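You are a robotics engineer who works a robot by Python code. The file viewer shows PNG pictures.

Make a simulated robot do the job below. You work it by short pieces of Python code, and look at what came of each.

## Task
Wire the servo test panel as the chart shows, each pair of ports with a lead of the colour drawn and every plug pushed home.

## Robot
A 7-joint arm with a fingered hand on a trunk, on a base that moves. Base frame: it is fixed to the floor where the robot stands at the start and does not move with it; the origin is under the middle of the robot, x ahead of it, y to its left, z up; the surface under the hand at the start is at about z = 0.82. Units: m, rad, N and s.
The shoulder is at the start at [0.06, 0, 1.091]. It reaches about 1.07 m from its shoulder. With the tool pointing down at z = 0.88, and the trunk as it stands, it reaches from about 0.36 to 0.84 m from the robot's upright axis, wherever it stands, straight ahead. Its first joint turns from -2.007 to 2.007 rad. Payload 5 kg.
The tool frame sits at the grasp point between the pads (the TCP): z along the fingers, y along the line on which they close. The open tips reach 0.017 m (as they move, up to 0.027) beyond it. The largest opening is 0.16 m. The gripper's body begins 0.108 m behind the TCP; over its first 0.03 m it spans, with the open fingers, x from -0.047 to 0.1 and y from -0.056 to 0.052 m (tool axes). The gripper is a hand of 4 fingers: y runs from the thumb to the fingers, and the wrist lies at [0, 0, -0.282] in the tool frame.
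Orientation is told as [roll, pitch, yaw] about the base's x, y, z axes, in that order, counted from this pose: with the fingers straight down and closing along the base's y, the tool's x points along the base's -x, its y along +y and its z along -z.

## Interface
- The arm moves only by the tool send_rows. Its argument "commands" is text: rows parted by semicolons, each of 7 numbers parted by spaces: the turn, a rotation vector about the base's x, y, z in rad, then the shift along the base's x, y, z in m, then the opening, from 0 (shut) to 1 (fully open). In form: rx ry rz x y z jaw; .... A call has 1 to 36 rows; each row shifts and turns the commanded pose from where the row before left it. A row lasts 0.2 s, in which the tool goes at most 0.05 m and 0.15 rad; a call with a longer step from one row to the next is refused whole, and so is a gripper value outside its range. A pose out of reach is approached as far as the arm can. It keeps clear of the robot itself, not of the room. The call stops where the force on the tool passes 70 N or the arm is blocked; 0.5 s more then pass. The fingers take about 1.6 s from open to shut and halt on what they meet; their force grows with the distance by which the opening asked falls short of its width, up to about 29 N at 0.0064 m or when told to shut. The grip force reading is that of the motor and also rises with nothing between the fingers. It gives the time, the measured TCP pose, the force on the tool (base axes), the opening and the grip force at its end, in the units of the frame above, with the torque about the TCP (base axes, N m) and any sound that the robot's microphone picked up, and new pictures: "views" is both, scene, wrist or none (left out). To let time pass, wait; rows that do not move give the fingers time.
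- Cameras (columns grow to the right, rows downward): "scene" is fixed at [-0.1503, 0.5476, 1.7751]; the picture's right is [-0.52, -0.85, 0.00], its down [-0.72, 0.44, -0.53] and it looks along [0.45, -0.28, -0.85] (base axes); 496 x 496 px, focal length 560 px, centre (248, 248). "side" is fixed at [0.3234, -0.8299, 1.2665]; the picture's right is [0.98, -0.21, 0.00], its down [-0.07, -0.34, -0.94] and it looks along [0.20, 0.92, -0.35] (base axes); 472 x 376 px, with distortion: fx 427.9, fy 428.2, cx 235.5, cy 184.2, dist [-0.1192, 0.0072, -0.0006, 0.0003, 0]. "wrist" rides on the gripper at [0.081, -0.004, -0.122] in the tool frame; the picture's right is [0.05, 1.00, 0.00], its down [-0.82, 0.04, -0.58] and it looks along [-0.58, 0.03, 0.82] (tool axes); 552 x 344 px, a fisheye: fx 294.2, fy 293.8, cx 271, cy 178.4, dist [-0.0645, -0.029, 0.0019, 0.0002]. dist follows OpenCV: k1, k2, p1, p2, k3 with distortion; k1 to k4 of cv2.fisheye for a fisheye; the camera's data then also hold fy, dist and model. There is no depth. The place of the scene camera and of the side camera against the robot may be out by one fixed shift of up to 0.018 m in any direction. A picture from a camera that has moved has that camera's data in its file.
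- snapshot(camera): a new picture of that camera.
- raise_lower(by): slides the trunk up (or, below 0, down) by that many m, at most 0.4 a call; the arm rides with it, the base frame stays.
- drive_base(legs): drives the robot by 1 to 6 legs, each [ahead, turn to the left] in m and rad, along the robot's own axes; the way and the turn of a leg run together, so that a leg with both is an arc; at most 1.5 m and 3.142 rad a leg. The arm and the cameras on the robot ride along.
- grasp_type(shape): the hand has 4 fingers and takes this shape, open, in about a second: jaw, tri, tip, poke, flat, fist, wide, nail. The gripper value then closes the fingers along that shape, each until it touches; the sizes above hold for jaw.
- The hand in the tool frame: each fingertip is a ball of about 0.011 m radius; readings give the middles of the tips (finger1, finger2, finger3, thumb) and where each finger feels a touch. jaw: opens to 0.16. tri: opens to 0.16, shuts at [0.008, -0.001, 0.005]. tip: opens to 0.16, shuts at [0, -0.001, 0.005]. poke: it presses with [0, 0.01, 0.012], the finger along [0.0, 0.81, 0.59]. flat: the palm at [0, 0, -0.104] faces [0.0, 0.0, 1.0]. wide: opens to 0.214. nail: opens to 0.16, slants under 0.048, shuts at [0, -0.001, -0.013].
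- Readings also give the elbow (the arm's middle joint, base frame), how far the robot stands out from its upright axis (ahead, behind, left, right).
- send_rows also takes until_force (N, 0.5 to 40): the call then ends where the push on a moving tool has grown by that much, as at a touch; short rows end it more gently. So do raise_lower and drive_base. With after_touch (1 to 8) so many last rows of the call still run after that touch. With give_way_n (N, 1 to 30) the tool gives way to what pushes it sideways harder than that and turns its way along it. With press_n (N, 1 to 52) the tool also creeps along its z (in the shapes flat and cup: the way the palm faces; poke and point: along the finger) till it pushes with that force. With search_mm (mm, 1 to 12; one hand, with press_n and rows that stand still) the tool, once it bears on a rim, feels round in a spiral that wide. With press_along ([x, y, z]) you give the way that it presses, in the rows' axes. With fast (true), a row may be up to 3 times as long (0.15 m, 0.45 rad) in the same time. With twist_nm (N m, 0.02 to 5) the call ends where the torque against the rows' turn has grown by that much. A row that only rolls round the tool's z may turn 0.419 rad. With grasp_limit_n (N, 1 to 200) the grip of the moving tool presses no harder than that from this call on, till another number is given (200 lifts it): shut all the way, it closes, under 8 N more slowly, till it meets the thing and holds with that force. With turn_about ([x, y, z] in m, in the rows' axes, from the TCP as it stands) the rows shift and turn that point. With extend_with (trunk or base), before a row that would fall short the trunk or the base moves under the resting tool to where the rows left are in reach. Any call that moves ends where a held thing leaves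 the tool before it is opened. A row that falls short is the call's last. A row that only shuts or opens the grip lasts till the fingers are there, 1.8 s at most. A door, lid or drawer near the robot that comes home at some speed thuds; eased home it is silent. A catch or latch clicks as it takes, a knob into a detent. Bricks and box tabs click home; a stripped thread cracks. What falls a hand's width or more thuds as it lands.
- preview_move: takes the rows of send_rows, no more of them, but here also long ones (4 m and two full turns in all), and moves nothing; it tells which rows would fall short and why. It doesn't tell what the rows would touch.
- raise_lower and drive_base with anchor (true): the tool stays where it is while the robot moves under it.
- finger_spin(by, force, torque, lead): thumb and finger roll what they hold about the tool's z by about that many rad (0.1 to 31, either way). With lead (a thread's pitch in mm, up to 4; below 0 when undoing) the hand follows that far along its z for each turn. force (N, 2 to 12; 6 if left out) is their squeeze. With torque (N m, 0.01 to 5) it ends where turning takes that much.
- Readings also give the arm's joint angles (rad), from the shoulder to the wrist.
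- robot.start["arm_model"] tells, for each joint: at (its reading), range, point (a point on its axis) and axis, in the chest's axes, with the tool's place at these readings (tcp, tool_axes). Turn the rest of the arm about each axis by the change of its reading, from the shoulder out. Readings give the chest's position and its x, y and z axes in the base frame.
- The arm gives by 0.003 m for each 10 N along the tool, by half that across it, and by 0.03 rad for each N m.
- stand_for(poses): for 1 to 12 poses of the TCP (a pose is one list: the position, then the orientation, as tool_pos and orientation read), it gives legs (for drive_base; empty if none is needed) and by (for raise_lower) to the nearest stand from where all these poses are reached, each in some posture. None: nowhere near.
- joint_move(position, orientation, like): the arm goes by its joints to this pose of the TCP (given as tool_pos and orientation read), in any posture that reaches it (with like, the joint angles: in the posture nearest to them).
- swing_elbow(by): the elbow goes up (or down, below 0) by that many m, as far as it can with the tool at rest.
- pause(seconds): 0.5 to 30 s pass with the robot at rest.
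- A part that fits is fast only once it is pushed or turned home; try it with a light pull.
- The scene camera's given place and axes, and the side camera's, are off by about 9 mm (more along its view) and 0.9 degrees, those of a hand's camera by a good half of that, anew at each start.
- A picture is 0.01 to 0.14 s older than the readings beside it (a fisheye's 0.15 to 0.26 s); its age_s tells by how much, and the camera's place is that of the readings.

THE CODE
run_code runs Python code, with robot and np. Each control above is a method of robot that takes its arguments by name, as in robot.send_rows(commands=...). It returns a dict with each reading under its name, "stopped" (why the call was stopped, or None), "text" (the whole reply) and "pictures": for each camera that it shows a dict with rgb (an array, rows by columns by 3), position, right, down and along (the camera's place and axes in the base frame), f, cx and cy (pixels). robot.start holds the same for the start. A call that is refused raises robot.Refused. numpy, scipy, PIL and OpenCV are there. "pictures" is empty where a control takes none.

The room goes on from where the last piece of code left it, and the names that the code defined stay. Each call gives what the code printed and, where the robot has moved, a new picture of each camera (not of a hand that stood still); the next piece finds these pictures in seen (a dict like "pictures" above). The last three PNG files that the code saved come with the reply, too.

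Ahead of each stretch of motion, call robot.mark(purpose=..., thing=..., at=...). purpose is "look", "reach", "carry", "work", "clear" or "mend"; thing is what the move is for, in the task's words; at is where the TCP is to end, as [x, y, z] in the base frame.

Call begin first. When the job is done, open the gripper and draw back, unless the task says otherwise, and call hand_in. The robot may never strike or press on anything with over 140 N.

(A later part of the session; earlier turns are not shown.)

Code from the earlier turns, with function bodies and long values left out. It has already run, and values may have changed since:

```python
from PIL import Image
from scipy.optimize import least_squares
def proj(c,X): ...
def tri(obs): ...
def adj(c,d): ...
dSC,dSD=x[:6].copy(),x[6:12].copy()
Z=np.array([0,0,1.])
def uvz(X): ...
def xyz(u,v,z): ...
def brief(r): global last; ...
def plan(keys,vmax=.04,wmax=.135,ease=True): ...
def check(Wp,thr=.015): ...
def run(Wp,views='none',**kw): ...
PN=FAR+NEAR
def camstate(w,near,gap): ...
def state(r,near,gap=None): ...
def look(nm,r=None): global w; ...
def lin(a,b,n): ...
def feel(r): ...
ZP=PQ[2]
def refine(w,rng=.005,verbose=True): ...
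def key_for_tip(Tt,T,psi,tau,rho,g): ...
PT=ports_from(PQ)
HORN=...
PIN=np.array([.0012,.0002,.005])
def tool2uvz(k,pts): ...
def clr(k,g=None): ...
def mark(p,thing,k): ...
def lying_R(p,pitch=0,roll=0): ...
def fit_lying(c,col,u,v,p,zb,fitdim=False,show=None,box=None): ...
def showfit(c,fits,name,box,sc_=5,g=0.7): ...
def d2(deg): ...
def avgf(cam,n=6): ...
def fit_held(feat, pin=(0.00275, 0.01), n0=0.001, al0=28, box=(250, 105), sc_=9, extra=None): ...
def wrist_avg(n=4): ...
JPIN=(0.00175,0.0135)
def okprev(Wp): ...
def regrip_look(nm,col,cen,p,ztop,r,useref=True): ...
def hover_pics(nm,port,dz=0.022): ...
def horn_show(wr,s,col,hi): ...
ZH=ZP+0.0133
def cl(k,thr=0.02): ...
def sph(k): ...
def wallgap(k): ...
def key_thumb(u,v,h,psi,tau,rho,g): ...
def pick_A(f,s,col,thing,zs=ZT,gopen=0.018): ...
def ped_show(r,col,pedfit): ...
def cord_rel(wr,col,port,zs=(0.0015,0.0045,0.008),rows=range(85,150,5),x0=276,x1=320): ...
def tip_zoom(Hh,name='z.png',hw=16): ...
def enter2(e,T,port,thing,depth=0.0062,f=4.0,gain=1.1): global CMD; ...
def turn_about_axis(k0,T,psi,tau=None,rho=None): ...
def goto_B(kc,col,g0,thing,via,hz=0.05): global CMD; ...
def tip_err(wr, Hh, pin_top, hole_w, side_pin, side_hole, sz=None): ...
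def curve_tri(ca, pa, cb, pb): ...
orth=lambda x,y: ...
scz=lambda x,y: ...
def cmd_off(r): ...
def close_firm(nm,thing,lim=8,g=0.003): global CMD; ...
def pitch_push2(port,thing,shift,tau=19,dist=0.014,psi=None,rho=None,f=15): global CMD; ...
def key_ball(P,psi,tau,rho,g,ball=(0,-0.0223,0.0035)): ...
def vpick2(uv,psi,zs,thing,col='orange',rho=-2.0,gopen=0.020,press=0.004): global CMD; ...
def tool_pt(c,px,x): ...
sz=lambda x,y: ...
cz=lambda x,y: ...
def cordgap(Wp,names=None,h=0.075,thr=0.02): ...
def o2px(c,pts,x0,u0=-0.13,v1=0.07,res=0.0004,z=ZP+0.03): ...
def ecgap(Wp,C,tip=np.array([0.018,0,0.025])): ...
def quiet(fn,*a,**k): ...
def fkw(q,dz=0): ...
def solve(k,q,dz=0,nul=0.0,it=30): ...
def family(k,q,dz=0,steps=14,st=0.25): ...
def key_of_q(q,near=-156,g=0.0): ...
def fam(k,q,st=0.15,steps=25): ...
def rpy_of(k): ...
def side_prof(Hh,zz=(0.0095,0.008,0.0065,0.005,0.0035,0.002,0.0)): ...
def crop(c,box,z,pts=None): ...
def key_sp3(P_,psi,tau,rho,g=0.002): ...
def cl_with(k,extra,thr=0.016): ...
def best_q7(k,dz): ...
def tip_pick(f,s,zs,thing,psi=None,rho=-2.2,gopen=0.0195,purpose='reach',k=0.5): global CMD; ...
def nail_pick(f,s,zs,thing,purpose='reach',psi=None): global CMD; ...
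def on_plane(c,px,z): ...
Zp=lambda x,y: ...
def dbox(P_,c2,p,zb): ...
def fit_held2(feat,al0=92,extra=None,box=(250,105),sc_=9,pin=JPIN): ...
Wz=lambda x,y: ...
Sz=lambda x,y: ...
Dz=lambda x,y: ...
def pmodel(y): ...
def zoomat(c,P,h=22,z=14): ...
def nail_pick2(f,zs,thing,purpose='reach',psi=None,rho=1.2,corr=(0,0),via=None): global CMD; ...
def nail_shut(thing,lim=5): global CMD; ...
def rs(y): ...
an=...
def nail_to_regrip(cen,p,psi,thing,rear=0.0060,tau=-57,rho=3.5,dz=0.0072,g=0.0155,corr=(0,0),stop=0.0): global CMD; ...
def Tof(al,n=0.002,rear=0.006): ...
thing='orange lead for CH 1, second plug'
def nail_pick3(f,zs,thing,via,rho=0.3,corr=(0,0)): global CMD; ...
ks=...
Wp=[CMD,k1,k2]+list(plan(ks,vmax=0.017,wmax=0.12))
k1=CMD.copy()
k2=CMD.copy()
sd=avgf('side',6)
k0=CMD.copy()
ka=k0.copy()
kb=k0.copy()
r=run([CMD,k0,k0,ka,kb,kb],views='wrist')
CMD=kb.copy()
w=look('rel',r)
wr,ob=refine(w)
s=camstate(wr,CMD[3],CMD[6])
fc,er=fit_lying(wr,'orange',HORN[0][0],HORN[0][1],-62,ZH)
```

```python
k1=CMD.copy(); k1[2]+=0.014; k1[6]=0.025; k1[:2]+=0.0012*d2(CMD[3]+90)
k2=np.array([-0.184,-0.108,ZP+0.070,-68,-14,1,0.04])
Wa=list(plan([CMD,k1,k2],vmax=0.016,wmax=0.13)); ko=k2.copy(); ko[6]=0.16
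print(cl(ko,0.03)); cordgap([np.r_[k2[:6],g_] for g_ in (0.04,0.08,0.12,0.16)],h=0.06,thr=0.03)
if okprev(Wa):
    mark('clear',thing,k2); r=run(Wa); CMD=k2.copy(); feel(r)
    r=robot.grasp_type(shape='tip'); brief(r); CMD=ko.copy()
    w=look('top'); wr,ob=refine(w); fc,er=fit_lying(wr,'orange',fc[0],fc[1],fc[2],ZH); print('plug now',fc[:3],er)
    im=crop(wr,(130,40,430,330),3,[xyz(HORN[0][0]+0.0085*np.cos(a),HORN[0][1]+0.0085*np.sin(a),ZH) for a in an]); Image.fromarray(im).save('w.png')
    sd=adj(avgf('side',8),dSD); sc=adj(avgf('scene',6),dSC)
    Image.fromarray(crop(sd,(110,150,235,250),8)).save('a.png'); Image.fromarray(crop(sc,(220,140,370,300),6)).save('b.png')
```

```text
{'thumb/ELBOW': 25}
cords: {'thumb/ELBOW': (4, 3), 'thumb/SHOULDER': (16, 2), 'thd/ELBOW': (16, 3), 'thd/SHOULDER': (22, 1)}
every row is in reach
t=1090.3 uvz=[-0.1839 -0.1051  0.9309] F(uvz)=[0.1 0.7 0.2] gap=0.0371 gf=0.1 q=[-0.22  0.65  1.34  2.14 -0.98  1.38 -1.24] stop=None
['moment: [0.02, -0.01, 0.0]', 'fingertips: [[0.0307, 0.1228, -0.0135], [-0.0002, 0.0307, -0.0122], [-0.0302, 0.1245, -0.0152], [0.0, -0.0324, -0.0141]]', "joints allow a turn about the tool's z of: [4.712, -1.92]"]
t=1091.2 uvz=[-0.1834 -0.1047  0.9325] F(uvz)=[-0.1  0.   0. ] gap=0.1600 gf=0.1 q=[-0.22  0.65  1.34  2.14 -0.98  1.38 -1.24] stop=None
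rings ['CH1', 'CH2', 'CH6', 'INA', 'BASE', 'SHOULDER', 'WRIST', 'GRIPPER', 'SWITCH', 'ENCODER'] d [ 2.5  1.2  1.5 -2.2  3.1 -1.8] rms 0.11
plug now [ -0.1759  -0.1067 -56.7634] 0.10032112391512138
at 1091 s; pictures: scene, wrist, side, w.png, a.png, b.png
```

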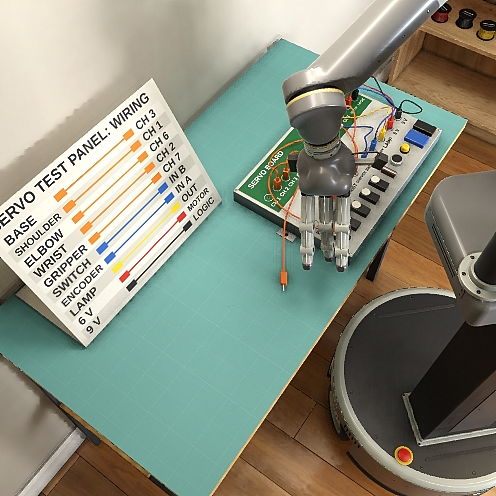

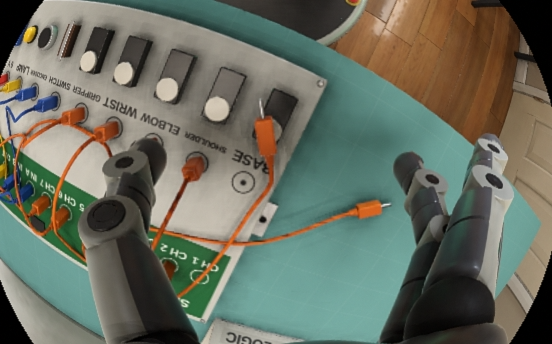

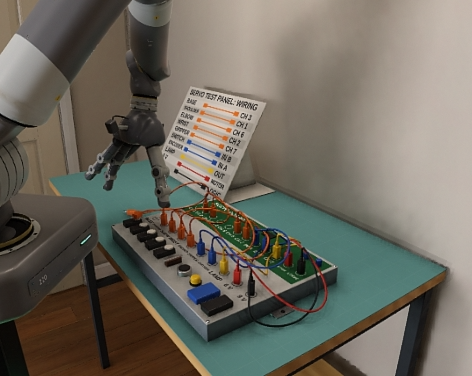

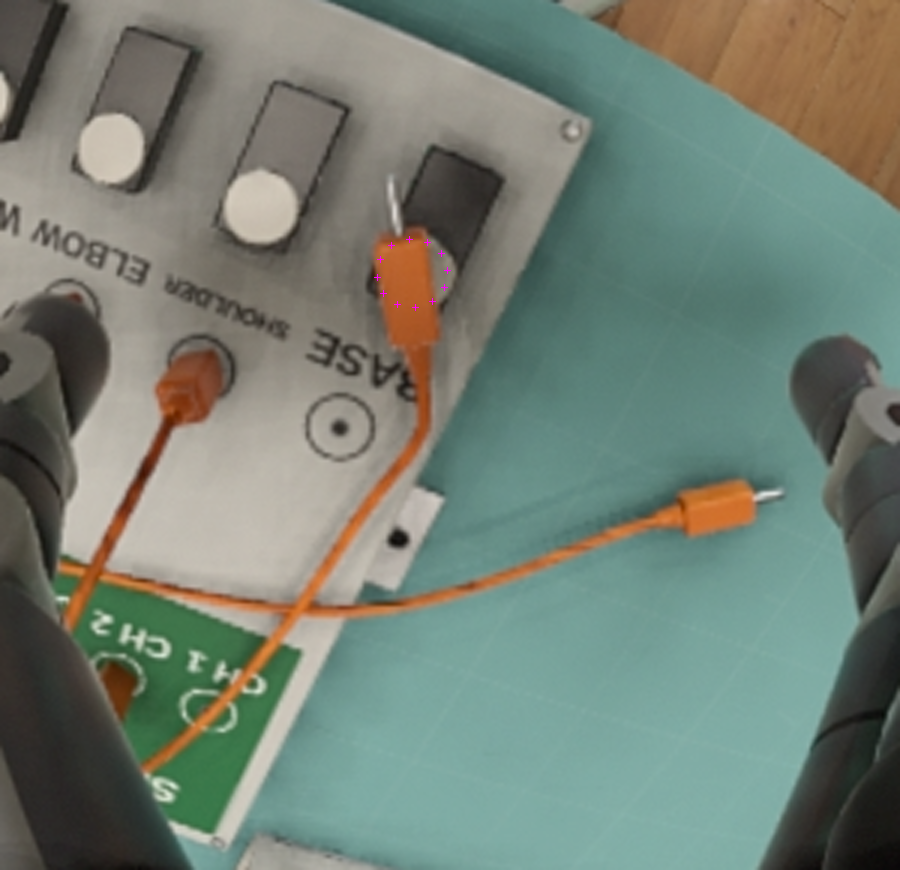

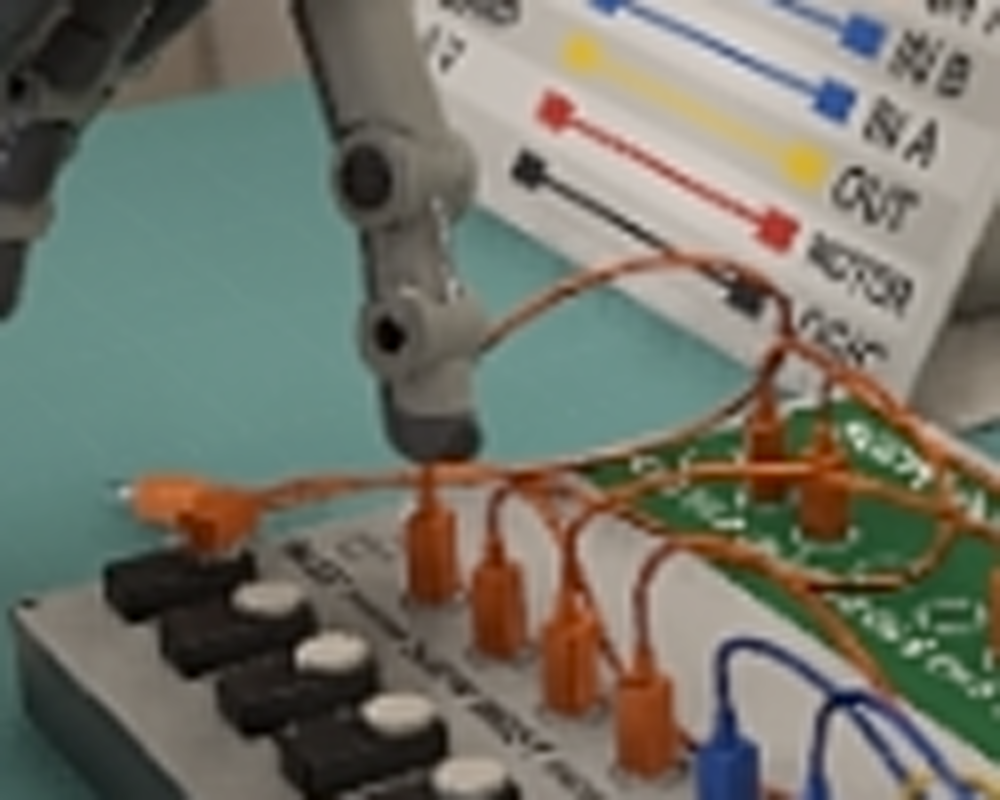

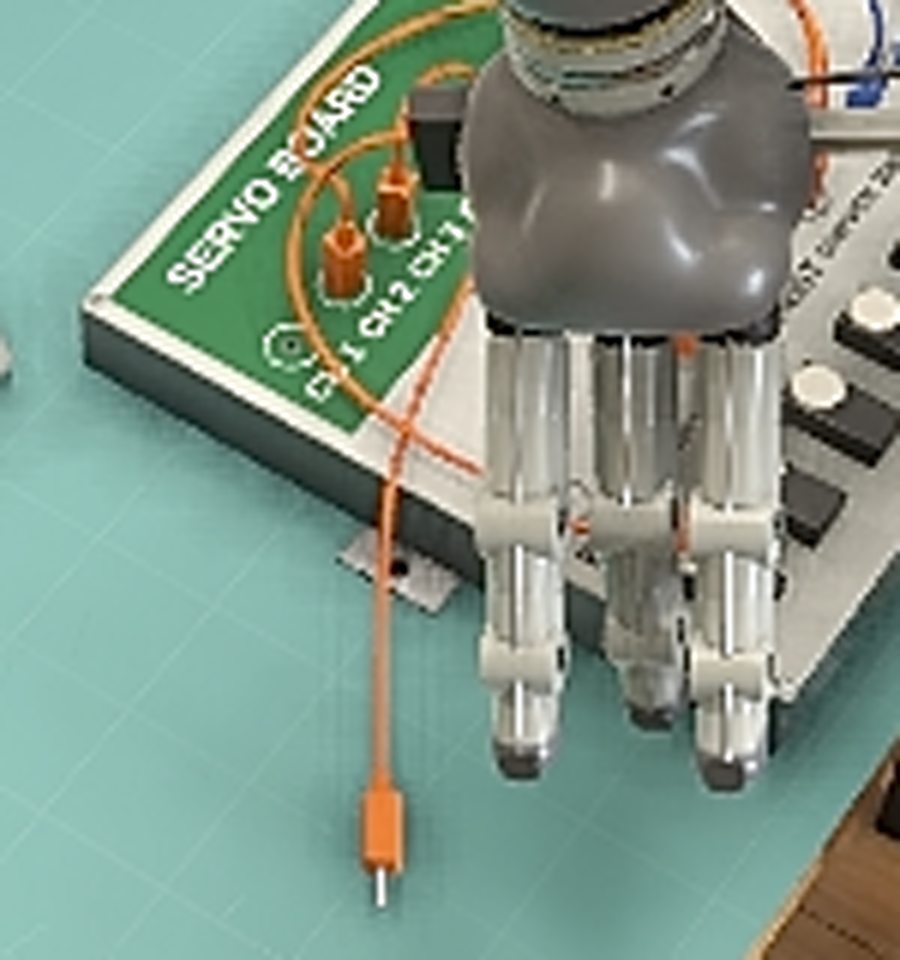

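```python
pY=fc[2]; psi=-54
uv=fc[:2]-(0.012-0.0065)*d2(pY)-0.003*d2(pY+90)
k3=np.array([uv[0],uv[1],ZH+0.0062,psi,-60,3,0.021])
km=k3.copy(); km[2]=ZP+0.066; km[4]=-54; km[:2]+=[-0.006,-0.002]
kn=k3.copy(); kn[2]+=0.009
A=lin(CMD,km,8); A[:,6]=0.021; A[:,3]=np.interp(np.arange(9),[0,3,8],[CMD[3],CMD[3]+1,psi]); 
Wb=list(A)+list(plan([km,kn],vmax=0.009))[1:]
check(Wb+[k3],0.006); cordgap(Wb[4:],h=0.075,thr=0.012); print(clr(k3),clr(k3,0.011))
if okprev(Wb+[k3]):
    mark('reach',thing,k3)
    r=run(Wb+[kn],views='wrist',grasp_limit_n=17); CMD=kn.copy(); feel(r)
    f,s,rear,left,ab=regrip_look('rg','orange',fc[:2],pY,ZH,r); print(s,CMD)
    Image.fromarray(crop(avgf('side',6),(100,150,235,250),8)).save('a.png')
```

```text
rows 15 tight: {'fing/servos': (4, 15), 'thumb/servos': (0, 15)}
cords: {}
{'th': (0.2, 0), 'fi': (3.2, 0), 'nail': (2.6, 0), 'sp': (-2.8, 0)} {'th': (-1.8, 0), 'fi': (-0.3, 0), 'nail': (2.8, 0), 'sp': (-2.8, 0)}
every row is in reach
t=1094.5 uvz=[-0.1833 -0.0992  0.8878] F(uvz)=[0.8 0.3 0.5] gap=0.0212 gf=0.0 q=[-0.82  1.09  0.81  1.54 -1.33  2.37 -2.06] stop=None
['moment: [-0.01, -0.01, -0.02]', 'fingertips: [[0.0299, 0.122, -0.0129], [-0.0001, 0.0213, 0.006], [-0.0308, 0.1248, -0.0148], [-0.0001, -0.0245, 0.0046]]', "joints allow a turn about the tool's z of: [5.76, -0.873]"]
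rings ['CH2', 'CH3', 'CH4', 'CH6', 'BASE'] d [ 1.3 -1.7  0.2 -2.2 -2.9 -2.2] rms 0.07
plug [ -0.1729  -0.1066 -53.9622] rms 0.16 from rear 3.2 left 4.0 above axis 10.2 relyaw 0.0
[ -0.1813  -0.1018   0.8856 -53.8048 -59.7071   2.3328   0.021 ] [ -0.1814  -0.1037   0.885  -54.     -60.       3.       0.021 ]
at 1095 s; pictures: scene, wrist, side, w.png, a.png
```

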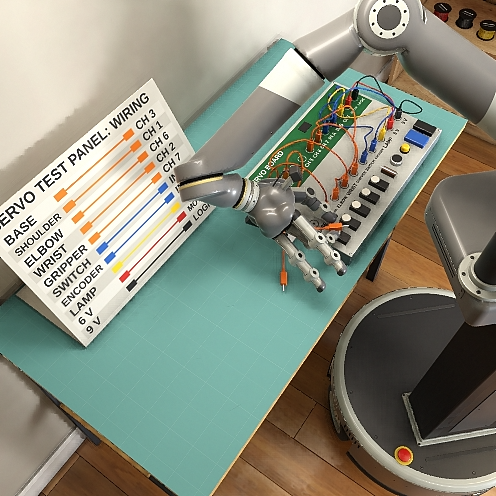

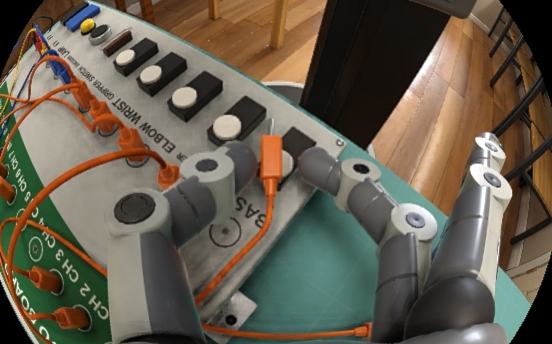

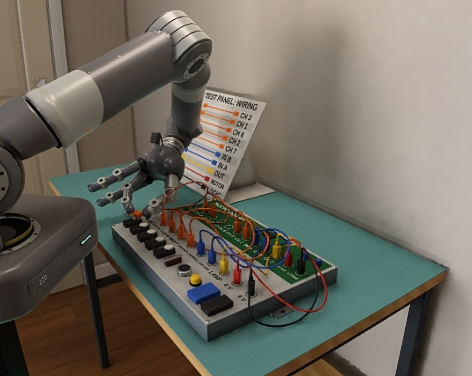

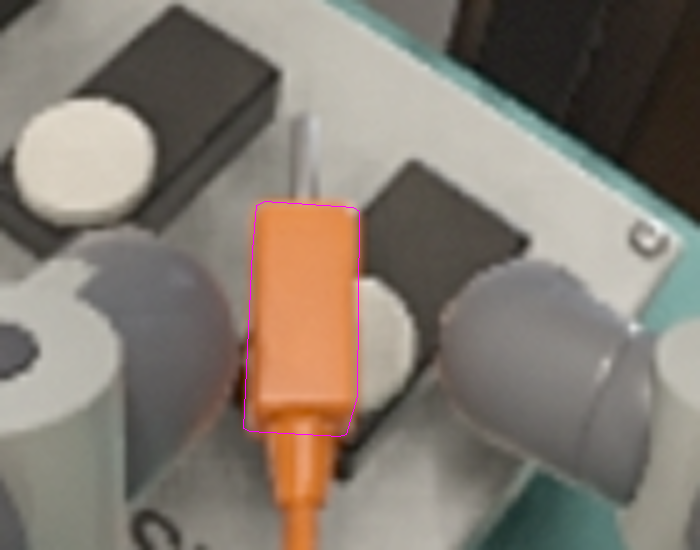

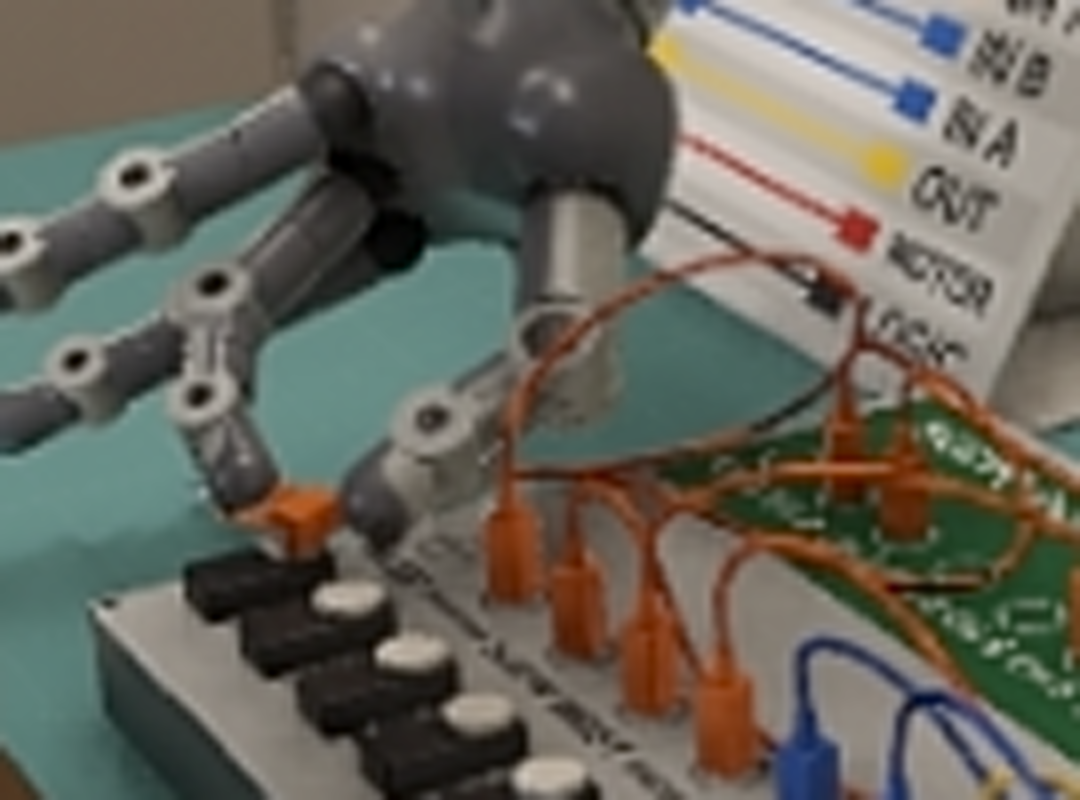

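```python
k3=CMD.copy(); k3[:2]+=0.0036*d2(psi)+0.0000*d2(psi+90); k3[2]-=0.0098
km=k3.copy(); km[2]+=0.005
mark('reach',thing,k3)
r=run([CMD,km,(km+k3)/2,k3,k3],views='wrist'); CMD=k3.copy(); feel(r)
f,s,rear,left,ab=regrip_look('rg','orange',f[:2],f[2],ZH,r); print(s,CMD)
Image.fromarray(crop(avgf('side',8),(110,195,170,240),16)).save('a.png')
```

```text
t=1095.6 uvz=[-0.1813 -0.1026  0.8777] F(uvz)=[ 0.2  0.  -0.6] gap=0.0212 gf=0.0 q=[-0.82  1.11  0.81  1.55 -1.32  2.34 -2.04] stop=None
['moment: [0.0, -0.01, 0.0]', 'fingertips: [[0.0299, 0.122, -0.0129], [-0.0001, 0.0213, 0.006], [-0.0308, 0.1248, -0.0148], [-0.0001, -0.0245, 0.0046]]', "joints allow a turn about the tool's z of: [5.76, -0.873]"]
rings ['CH2', 'CH3', 'CH4', 'BASE', 'WRIST'] d [ 2.2  0.1  1.3 -1.8 -0.3 -1.1] rms 0.11
plug [ -0.173   -0.1065 -54.4762] rms 0.14 from rear 6.8 left 3.8 above axis 1.0 relyaw -0.5
[ -0.1791  -0.1045   0.8772 -53.8503 -59.7984   2.4738   0.021 ] [ -0.1793  -0.1066   0.8752 -54.     -60.       3.       0.021 ]
at 1096 s; pictures: scene, wrist, side, w.png, a.png
```

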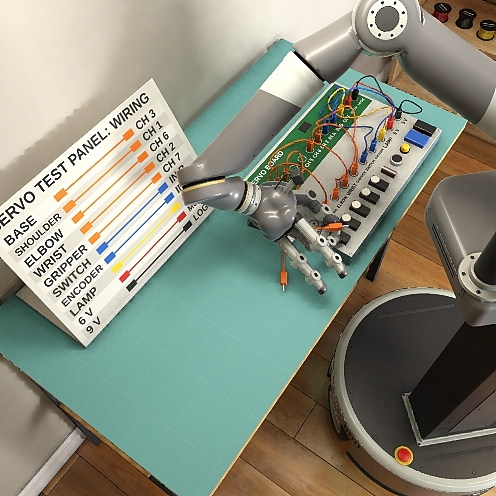

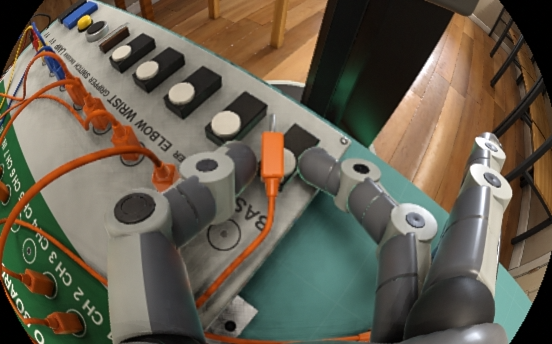

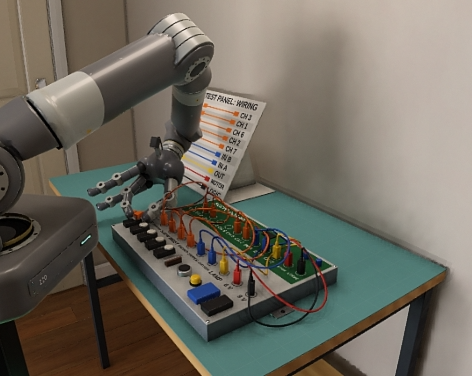

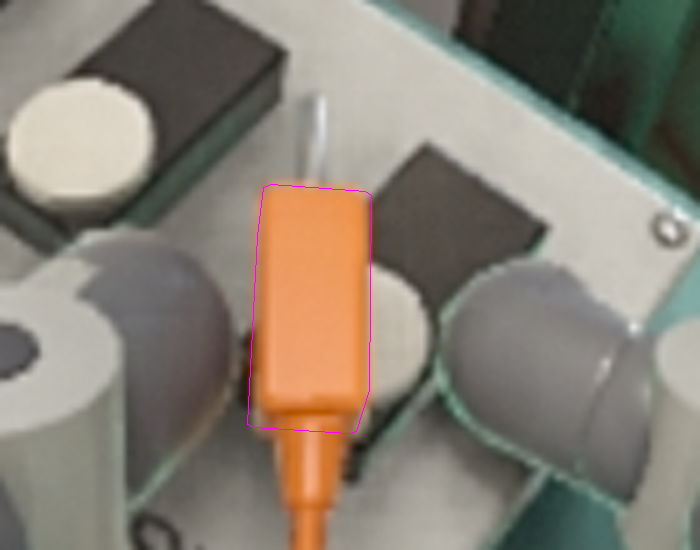

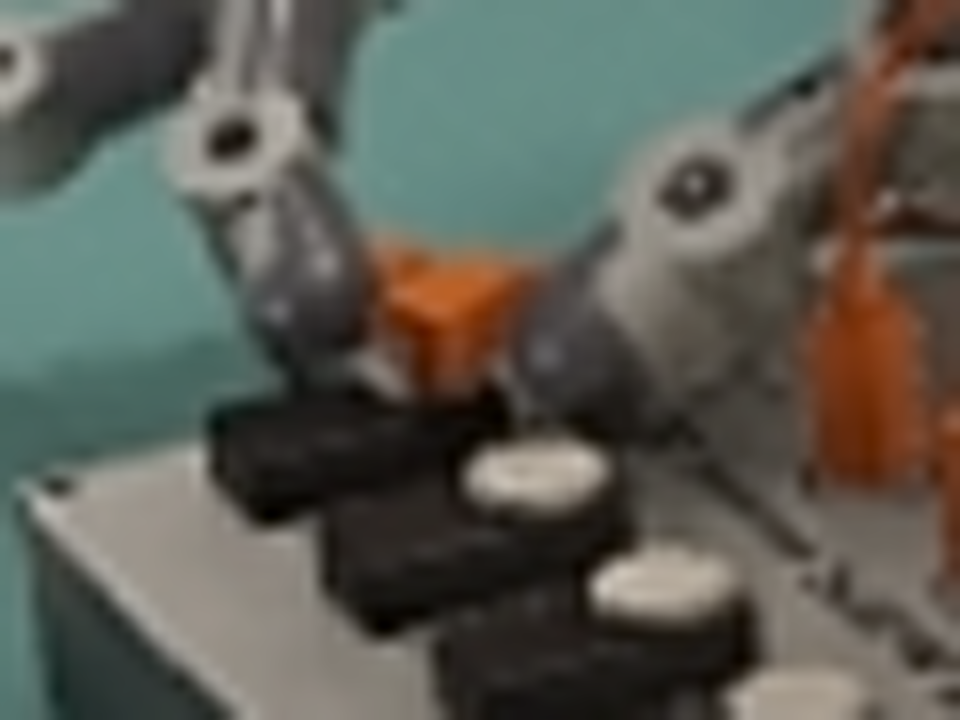

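```python
k2=CMD.copy(); k2[6]=0.003; k2[:2]+=-0.0006*d2(CMD[3])-0.0008*d2(CMD[3]+90); k2[2]-=0.0006
k1=k2.copy(); k1[6]=0.015
mark('reach',thing,k2)
r=run([CMD,k1,k2,k2,k2],grasp_limit_n=9,views='wrist'); CMD=k2.copy(); feel(r)
f,s,rear,left,ab=regrip_look('rg2','orange',f[:2]-0.003*d2(CMD[3]+90),-54,ZH,r); print(s,CMD)
```

```text
t=1096.9 uvz=[-0.1847 -0.1004  0.8771] F(uvz)=[-2.1  1.7  2.6] gap=0.0153 gf=4.7 q=[-0.82  1.11  0.81  1.55 -1.32  2.34 -2.04] stop=None
['moment: [-0.05, 0.03, -0.03]', 'fingertips: [[0.0305, 0.1162, -0.0071], [0.0004, 0.0167, 0.0058], [-0.03, 0.1115, -0.0053], [0.0002, -0.02, 0.0034]]', 'touch: [-, [-0.0009, 0.0144, 0.0182], -, [-0.0029, -0.0134, 0.0128]]', "joints allow a turn about the tool's z of: [5.76, -0.873]"]
rings ['CH2', 'CH3', 'CH4', 'BASE', 'WRIST'] d [ 3.  -0.1 -0.3 -1.8 -0.3 -2.6] rms 0.07
plug [ -0.1769  -0.1078 -50.8372] rms 0.13 from rear 6.6 left 0.3 above axis 0.3 relyaw 3.2
[ -0.1806  -0.1038   0.8764 -53.8519 -59.7323   2.4981   0.003 ] [ -0.1803  -0.1066   0.8746 -54.     -60.       3.       0.003 ]
at 1097 s; pictures: scene, wrist, side, w.png
```

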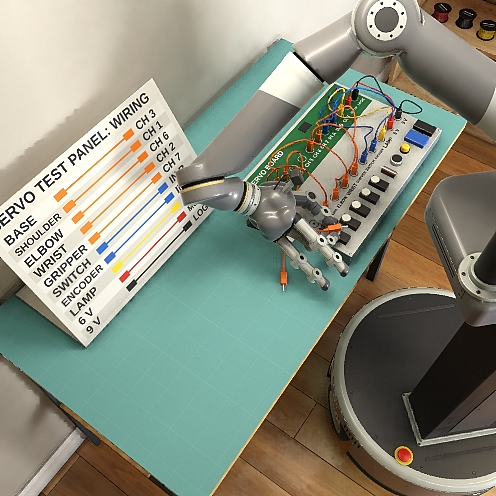

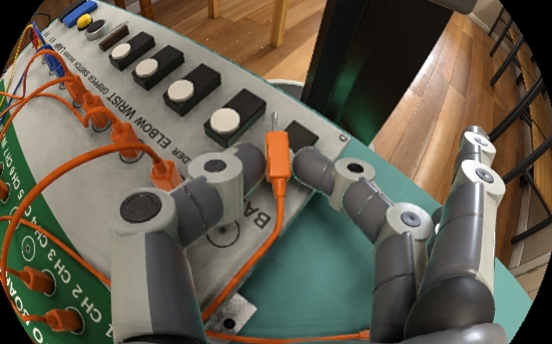

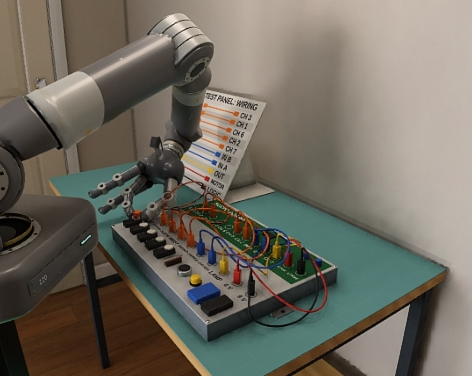

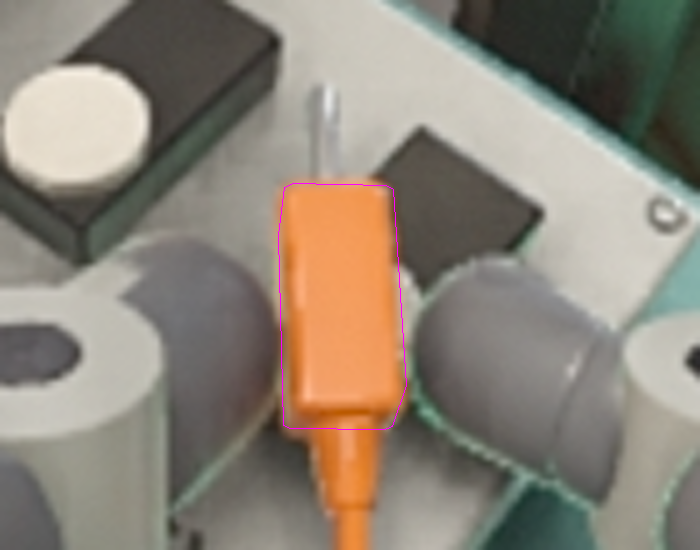

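```python
k2=CMD.copy(); k2[6]=0.0; k2[:2]+=-0.0022*d2(CMD[3])-0.0005*d2(CMD[3]+90); k2[2]+=0.0016; k2[3]-=3
mark('reach',thing,k2)
r=run([CMD,(CMD+k2)/2,k2,k2,k2],grasp_limit_n=10,views='wrist'); CMD=k2.copy(); feel(r)
f,s,rear,left,ab=regrip_look('rg2','orange',f[:2],-54,ZH,r); print(s,CMD)
```

```text
t=1098.2 uvz=[-0.1856 -0.1003  0.8784] F(uvz)=[-1.  -0.   1.2] gap=0.0125 gf=4.7 q=[-0.81  1.11  0.81  1.53 -1.3   2.35 -2.02] stop=None
['moment: [-0.02, 0.01, -0.02]', 'fingertips: [[0.0307, 0.1107, -0.0032], [-0.0001, 0.0139, 0.0056], [-0.0311, 0.1027, 0.0005], [-0.0002, -0.0163, 0.0035]]', 'touch: [-, [-0.0009, 0.007, 0.0075], -, [-0.0005, -0.0082, 0.0055]]', "joints allow a turn about the tool's z of: [5.934, -1.047]"]
rings ['CH3', 'CH4'] d [ 0.6  0.   0.5 -0.  -0.5 -0.1] rms 0.03
plug [ -0.1786  -0.1083 -51.3197] rms 0.14 from rear 6.0 left -0.8 above axis 1.8 relyaw 5.7
[ -0.1817  -0.1031   0.8782 -56.3429 -60.0676   2.5163   0.    ] [ -0.182   -0.1051   0.8762 -57.     -60.       3.       0.    ]
at 1098 s; pictures: scene, wrist, side, w.png
```

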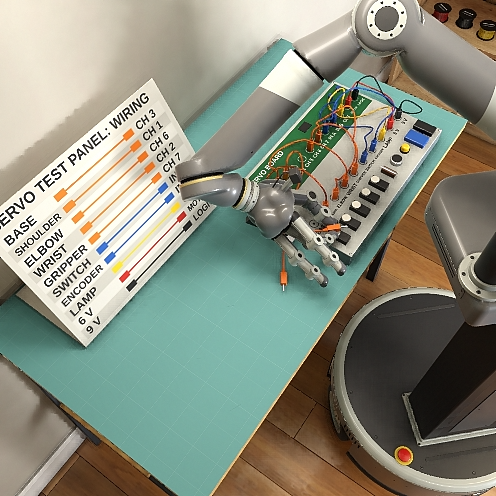

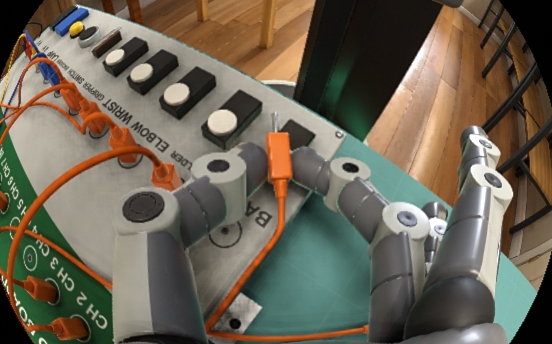

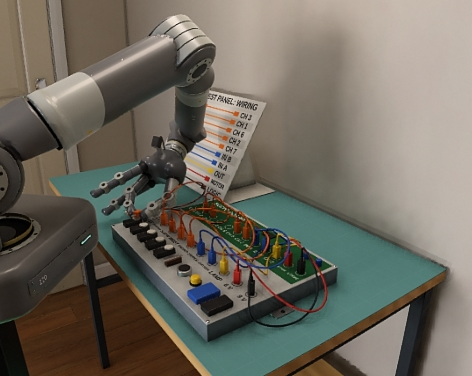

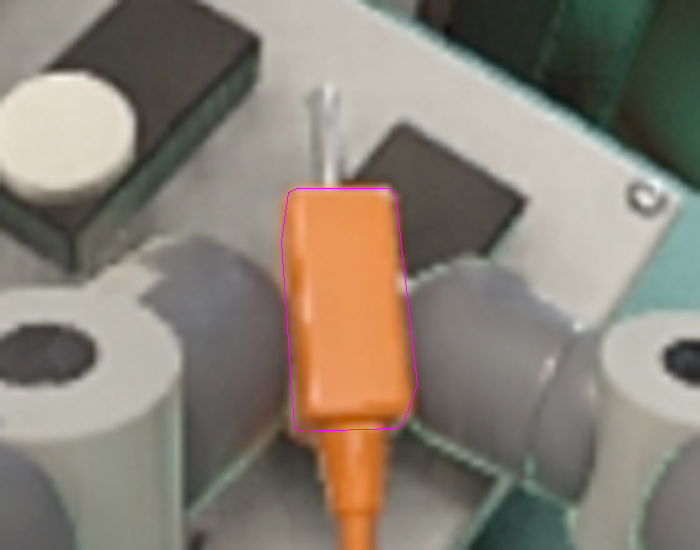

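```python
k1=CMD.copy(); k1[2]+=0.0008; k2=CMD.copy(); k2[2]+=0.004; k3=CMD.copy(); k3[2]+=0.011
mark('carry',thing,k3)
r=run([CMD,CMD,k1,k2,k3,k3],grasp_limit_n=20,views='wrist'); CMD=k3.copy(); feel(r)
w=look('rg3',r); wa=wrist_avg(6)
Image.fromarray(crop(wa,(250,105,310,205),9)).save('w.png')
sd=adj(avgf('side',8),dSD); sc=adj(avgf('scene',6),dSC)
Image.fromarray(crop(sd,(110,150,235,250),8)).save('a.png')
```

```text
t=1099.4 uvz=[-0.1849 -0.0992  0.8894] F(uvz)=[-0.1 -0.2 -0.7] gap=0.0100 gf=8.5 q=[-0.81  1.09  0.81  1.54 -1.3   2.36 -2.03] stop=None
['moment: [-0.02, 0.0, -0.02]', 'fingertips: [[0.0303, 0.0955, 0.0045], [-0.0009, 0.0131, 0.0054], [-0.0308, 0.0966, 0.0043], [-0.0002, -0.0163, 0.0035]]', 'touch: [-, [-0.0003, 0.0043, 0.0053], -, [-0.0001, -0.0065, 0.0052]]', "joints allow a turn about the tool's z of: [5.934, -0.873]"]
at 1099 s; pictures: scene, wrist, side, w.png, a.png
```

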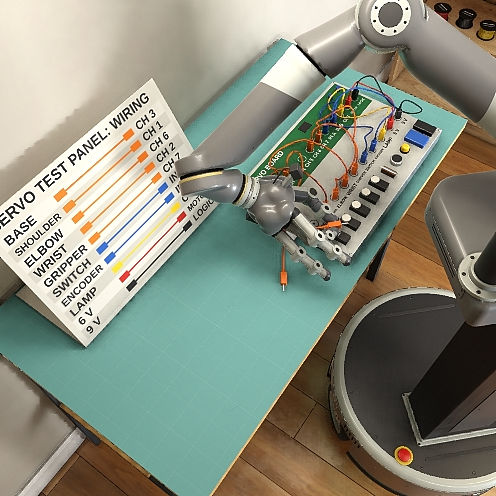

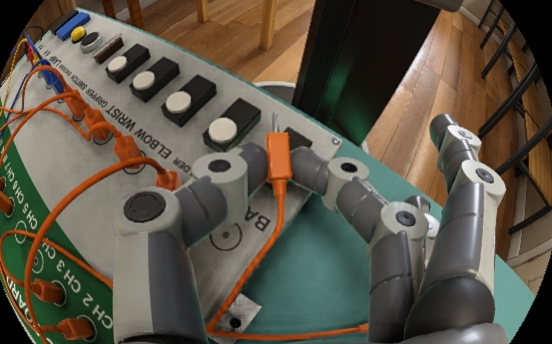

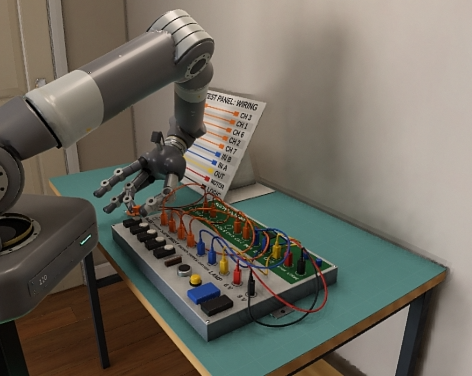

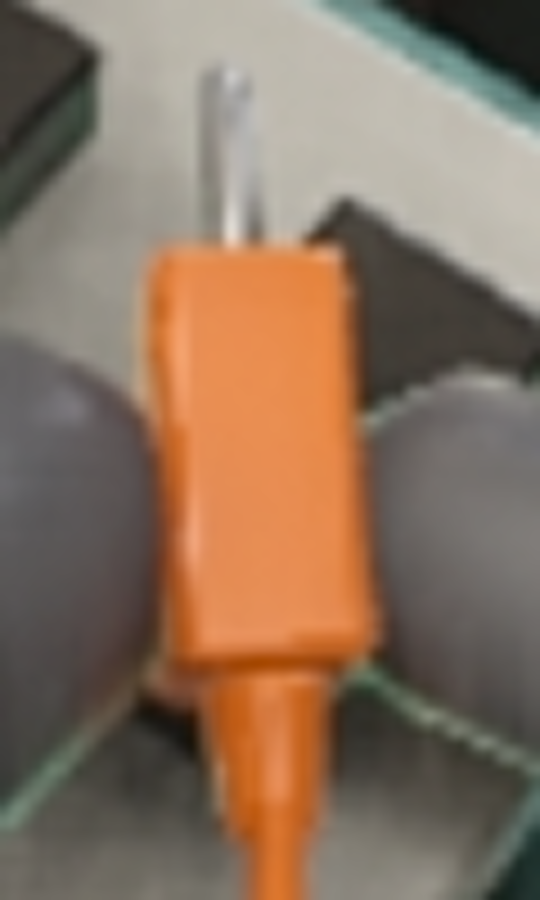

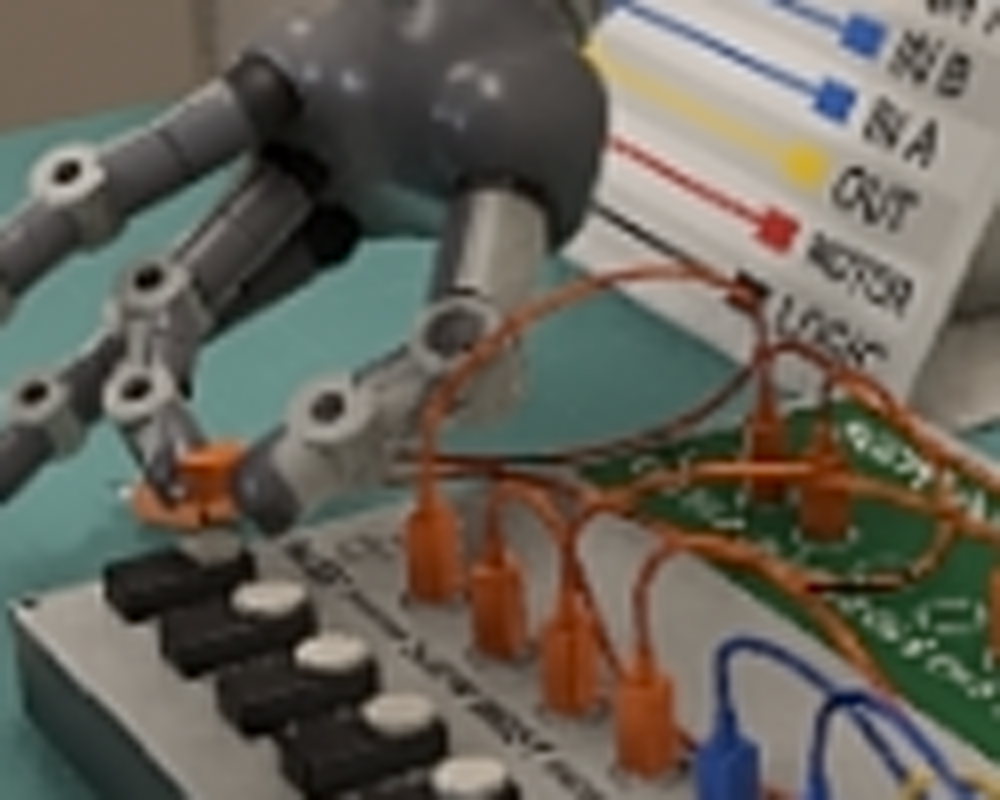

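```python
par,T=fit_held(dict(tip=(228,62),fl=(186,252),fr=(345,248),rl=(200,652),rr=(376,642),rb=712),pin=JPIN,n0=0.001,al0=33)
port='CH1'; Hh=PT[PN.index(port)]
kh=key_for_tip(Tof(par[3]+6,0.001,0.006),Hh+0.012*Z,-153,par[3]+2,3,0.0); print(kh)
k1=CMD.copy(); k1[2]+=0.014; k1[:2]+=[-0.005,0.002]; k1[3]-=5; k1[4]+=4
ks=[CMD,k1,np.array([-0.215,-0.075,ZP+0.068,-98,-32,3,0]),np.array([-0.226,-0.015,ZP+0.088,-130,2,3,0]),np.array([-0.198,0.040,ZP+0.078,-150,27,3,0]),kh]
Wp=list(plan(ks,vmax=0.022,wmax=0.125)); check(Wp,0.015); cordgap(Wp,h=0.075,thr=0.012)
if okprev(Wp):
    mark('carry',thing,kh)
    r=run(Wp+[kh],views='wrist',grasp_limit_n=22); feel(r)
    if not r['stopped']: CMD=kh.copy()
    w,wr,s,sdp=hover_pics('hov1',port)
    Image.fromarray(crop(sdp,(125,130,255,240),8)).save('a.png')
```

```text
par [ 3.9 -0.7  1.5 45.3 -5.2 11.6] sd [0.4 0.2 0.7 0.8 0.3 1.6] tip [ 0.022  -0.003   0.0194] res [ 2.3 -0.4 -3.6 -1.1  2.6  2.  -0.7 -0.7  2.3  1.8 -6.8 -2.5  2.1  1.5]
[  -0.1732    0.0528    0.8999 -153.       47.3331    3.        0.    ]
rows 23 tight: {'fing/servos': (11, 0), 'thumb/servos': (8, 0), 'thumb/CH2': (11, 23), 'thd/SHOULDER': (14, 0)}
cords: {'thk/SHOULDER': (12, 3)}
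every row is in reach
t=1104.7 uvz=[-0.1763  0.0531  0.9058] F(uvz)=[ 0.1 -0.   0.2] gap=0.0094 gf=9.9 q=[-1.19  0.65  0.47  1.91 -1.57  1.57  0.62] stop=None
['moment: [0.02, -0.03, 0.0]', 'fingertips: [[0.03, 0.0932, 0.0051], [-0.0002, 0.0138, 0.0066], [-0.0299, 0.0923, 0.0043], [0.0008, -0.0153, 0.0027]]', 'touch: [-, [0.0002, 0.0054, 0.005], -, [0.0004, -0.0073, 0.0041]]', "joints allow a turn about the tool's z of: [2.269, -3.491]"]
rings ['CH1', 'CH2', 'BASE', 'SHOULDER'] d [ 0.1  0.   0.3  1.7 -0.6 -0.4] rms 0.07
[  -0.1731    0.0537    0.9019 -153.5754   47.4602    2.8086    0.    ] [  -0.1739    0.0548    0.9016 -153.5791   47.5149    2.7888    0.0094]
side axis [0.49 0.87] centre col 740 12.5 px/mm; z=0 at row 735
at 1105 s; pictures: scene, wrist, side, w.png, a.png
```

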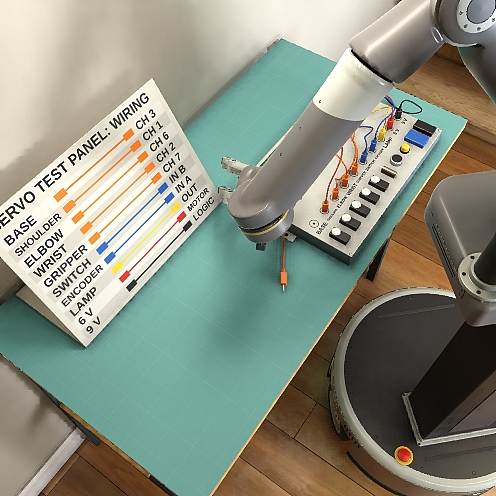

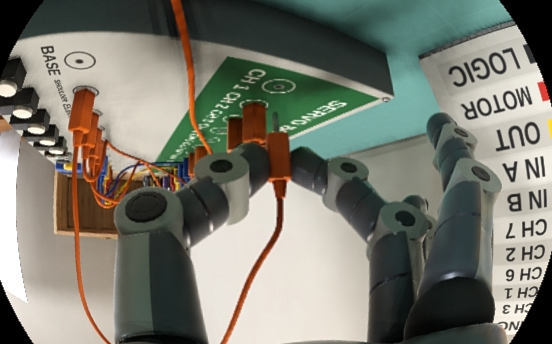

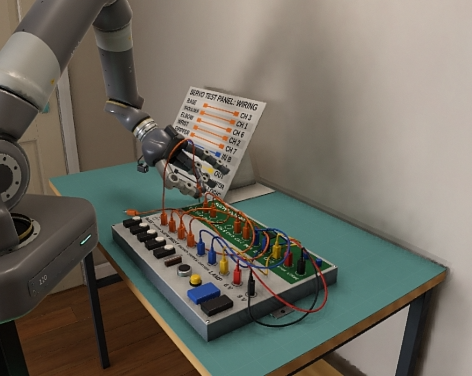

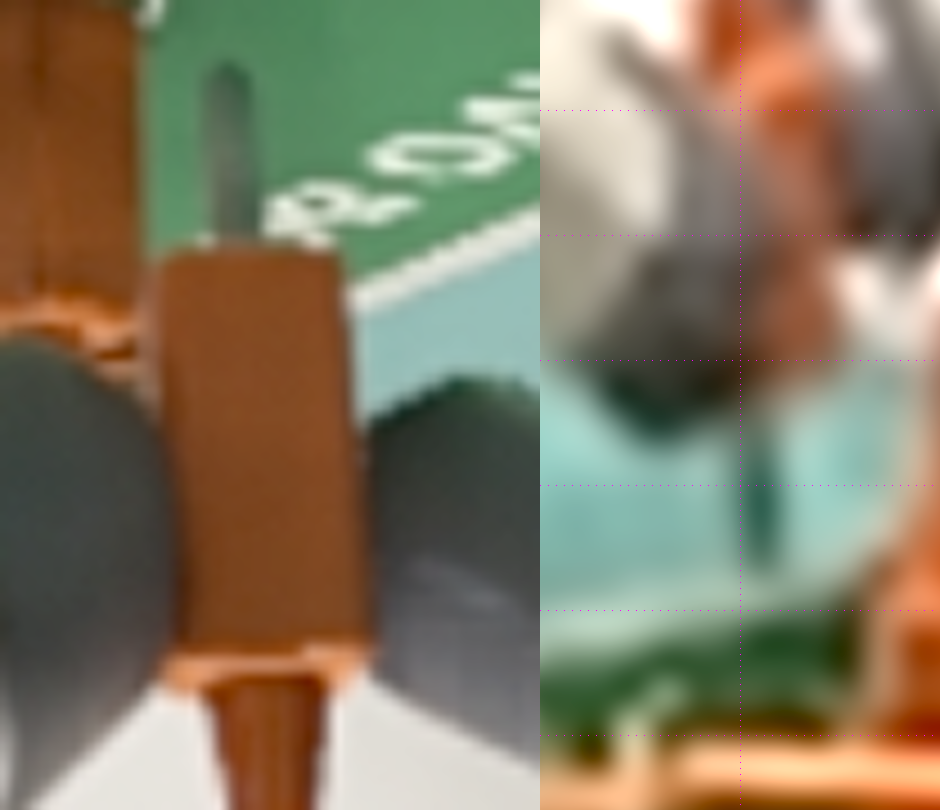

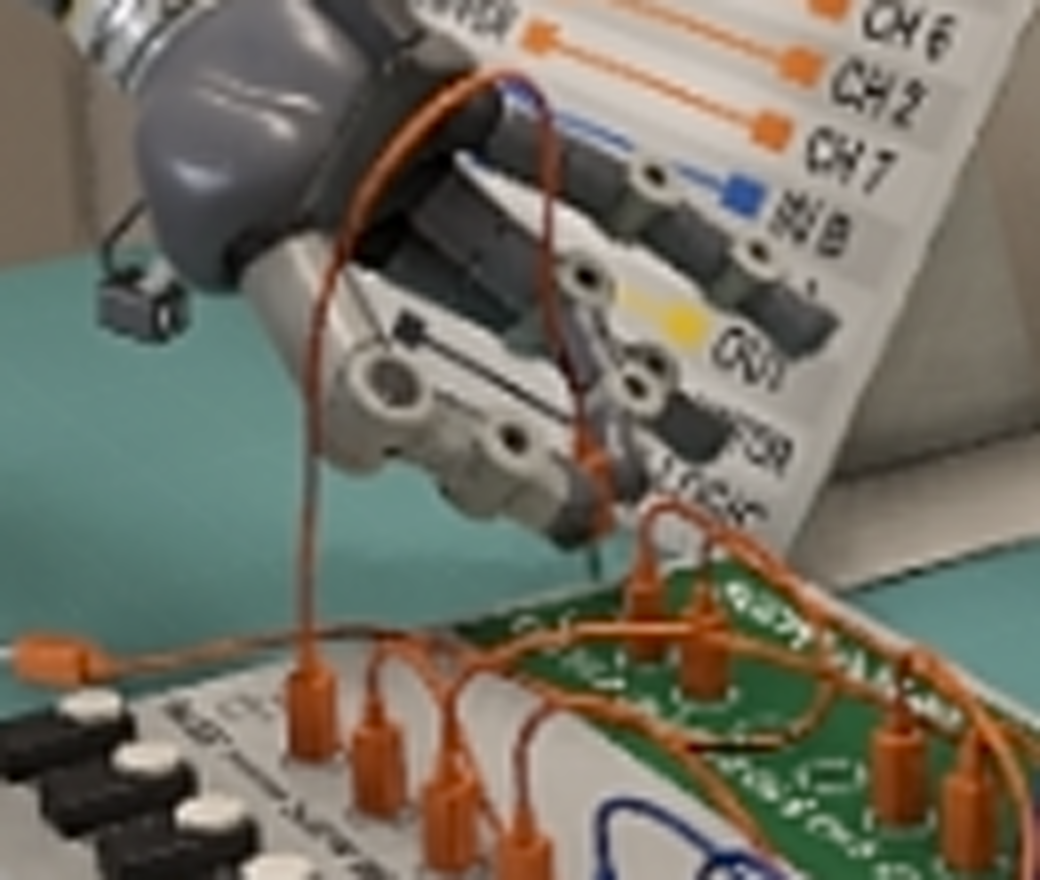

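```python
sdc=adj(avgf('side',10),dSD)
dd=Hh-sdc['position']; nn=np.array([dd[0],dd[1],0]); nn/=np.linalg.norm(nn); ee=np.array([nn[1],-nn[0],0])
pxs=proj(sdc,Hh+ee*(762-740)/12500+Z*(735-550)/12500)[0]
kk_=(s+np.r_[state(r,CMD[3])[:6],0])/2
par,T=fit_held(dict(tip=(229,60),fl=(170,252),fr=(338,250),rl=(185,655),rr=(366,650)),pin=JPIN,n0=0.0015,al0=45,extra=[(sdc,pxs,kk_)])
tipW=tri([(wr,np.array([229,75])/9-0.5+np.array([250,105])),(sdc,pxs)]) if False else None
# direct two-view fix of a point 2 mm above the tip
pw=np.array([229.,60])/9-0.5+np.array([250,105])
def rs(x):
    C=Hh+x/1000+Z*0.00175; q=proj(wr,C).ravel(); rp=0.00175*294/np.linalg.norm(C-wr['position'])
    return [(q[0]-pw[0])/0.3,(q[1]-rp-pw[1])/0.5,(x@ee-(763-740)/12.5)/0.3,(x[2]+(x@nn)*(-dd[2]/np.linalg.norm(dd[:2]))-(735-574)/12.5)/0.8]
so=least_squares(rs,[0,0,12.]); E=uvz(Hh+so.x/1000)-uvz(Hh); print('E',E*1000,so.fun.round(1))
print('model tip',(tool2uvz(s,[T+PIN])[0]-uvz(Hh))*1000)
k=CMD.copy(); k[:2]-=E[:2]; k[2]-=E[2]-0.003; ke=k.copy(); ke[2]-=0.009; print(cl(k,0.012),cl(ke,0.012))
mark('carry',thing,k)
r=run(list(lin(CMD,k,3))+[k],views='wrist'); CMD=k.copy(); feel(r)
w=look('c1a',r); wa=wrist_avg(3); w['rgb']=wa['rgb'].astype(np.uint8); wr,ob=refine(w); s=camstate(wr,CMD[3],CMD[6]); print(s,state(r,CMD[3]),CMD); tip_zoom(Hh)
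```

```text
par [ 2.5 -0.8  4.5 50.3 -4.6  7.9] sd [0.3 0.2 0.6 1.1 0.4 1.9] tip [ 0.0221 -0.0029  0.0207] res [-0.1 -0.3 -1.5  0.6  2.3  1.2 -0.7 -0.8  0.5 -1.1  0.4  0.9  1.  -1.  -1. ]
E [ 4.1269 -0.22   14.4685] [ 0.  0. -0. -0.]
model tip [ 2.8312 -1.0897 15.1227]
{} {}
t=1105.9 uvz=[-0.1792  0.0522  0.8932] F(uvz)=[ 0.5 -0.2  0.7] gap=0.0093 gf=10.0 q=[-1.2   0.68  0.46  1.9  -1.58  1.57  0.64] stop=None
['moment: [-0.01, 0.03, -0.01]', 'fingertips: [[0.0302, 0.0937, 0.0048], [-0.0002, 0.0138, 0.0066], [-0.0302, 0.093, 0.0046], [0.0001, -0.0163, 0.0033]]', 'touch: [-, [-0.0005, 0.0049, 0.0051], -, [-0.0007, -0.0063, 0.0046]]', "joints allow a turn about the tool's z of: [2.269, -3.491]"]
rings ['CH1', 'BASE', 'SHOULDER'] d [-0.8 -0.9  1.  -0.1 -0.5 -0.6] rms 0.02
[  -0.1765    0.0535    0.8903 -153.5493   47.4661    2.7817    0.    ] [  -0.1768    0.0538    0.889  -153.5041   47.5702    2.7471    0.0093] [  -0.1773    0.053     0.8884 -153.       47.3331    3.        0.    ]
hole px [298 180] side axis [0.49 0.87] 18 px/mm centre col 864
at 1106 s; pictures: scene, wrist, side, z.png
```

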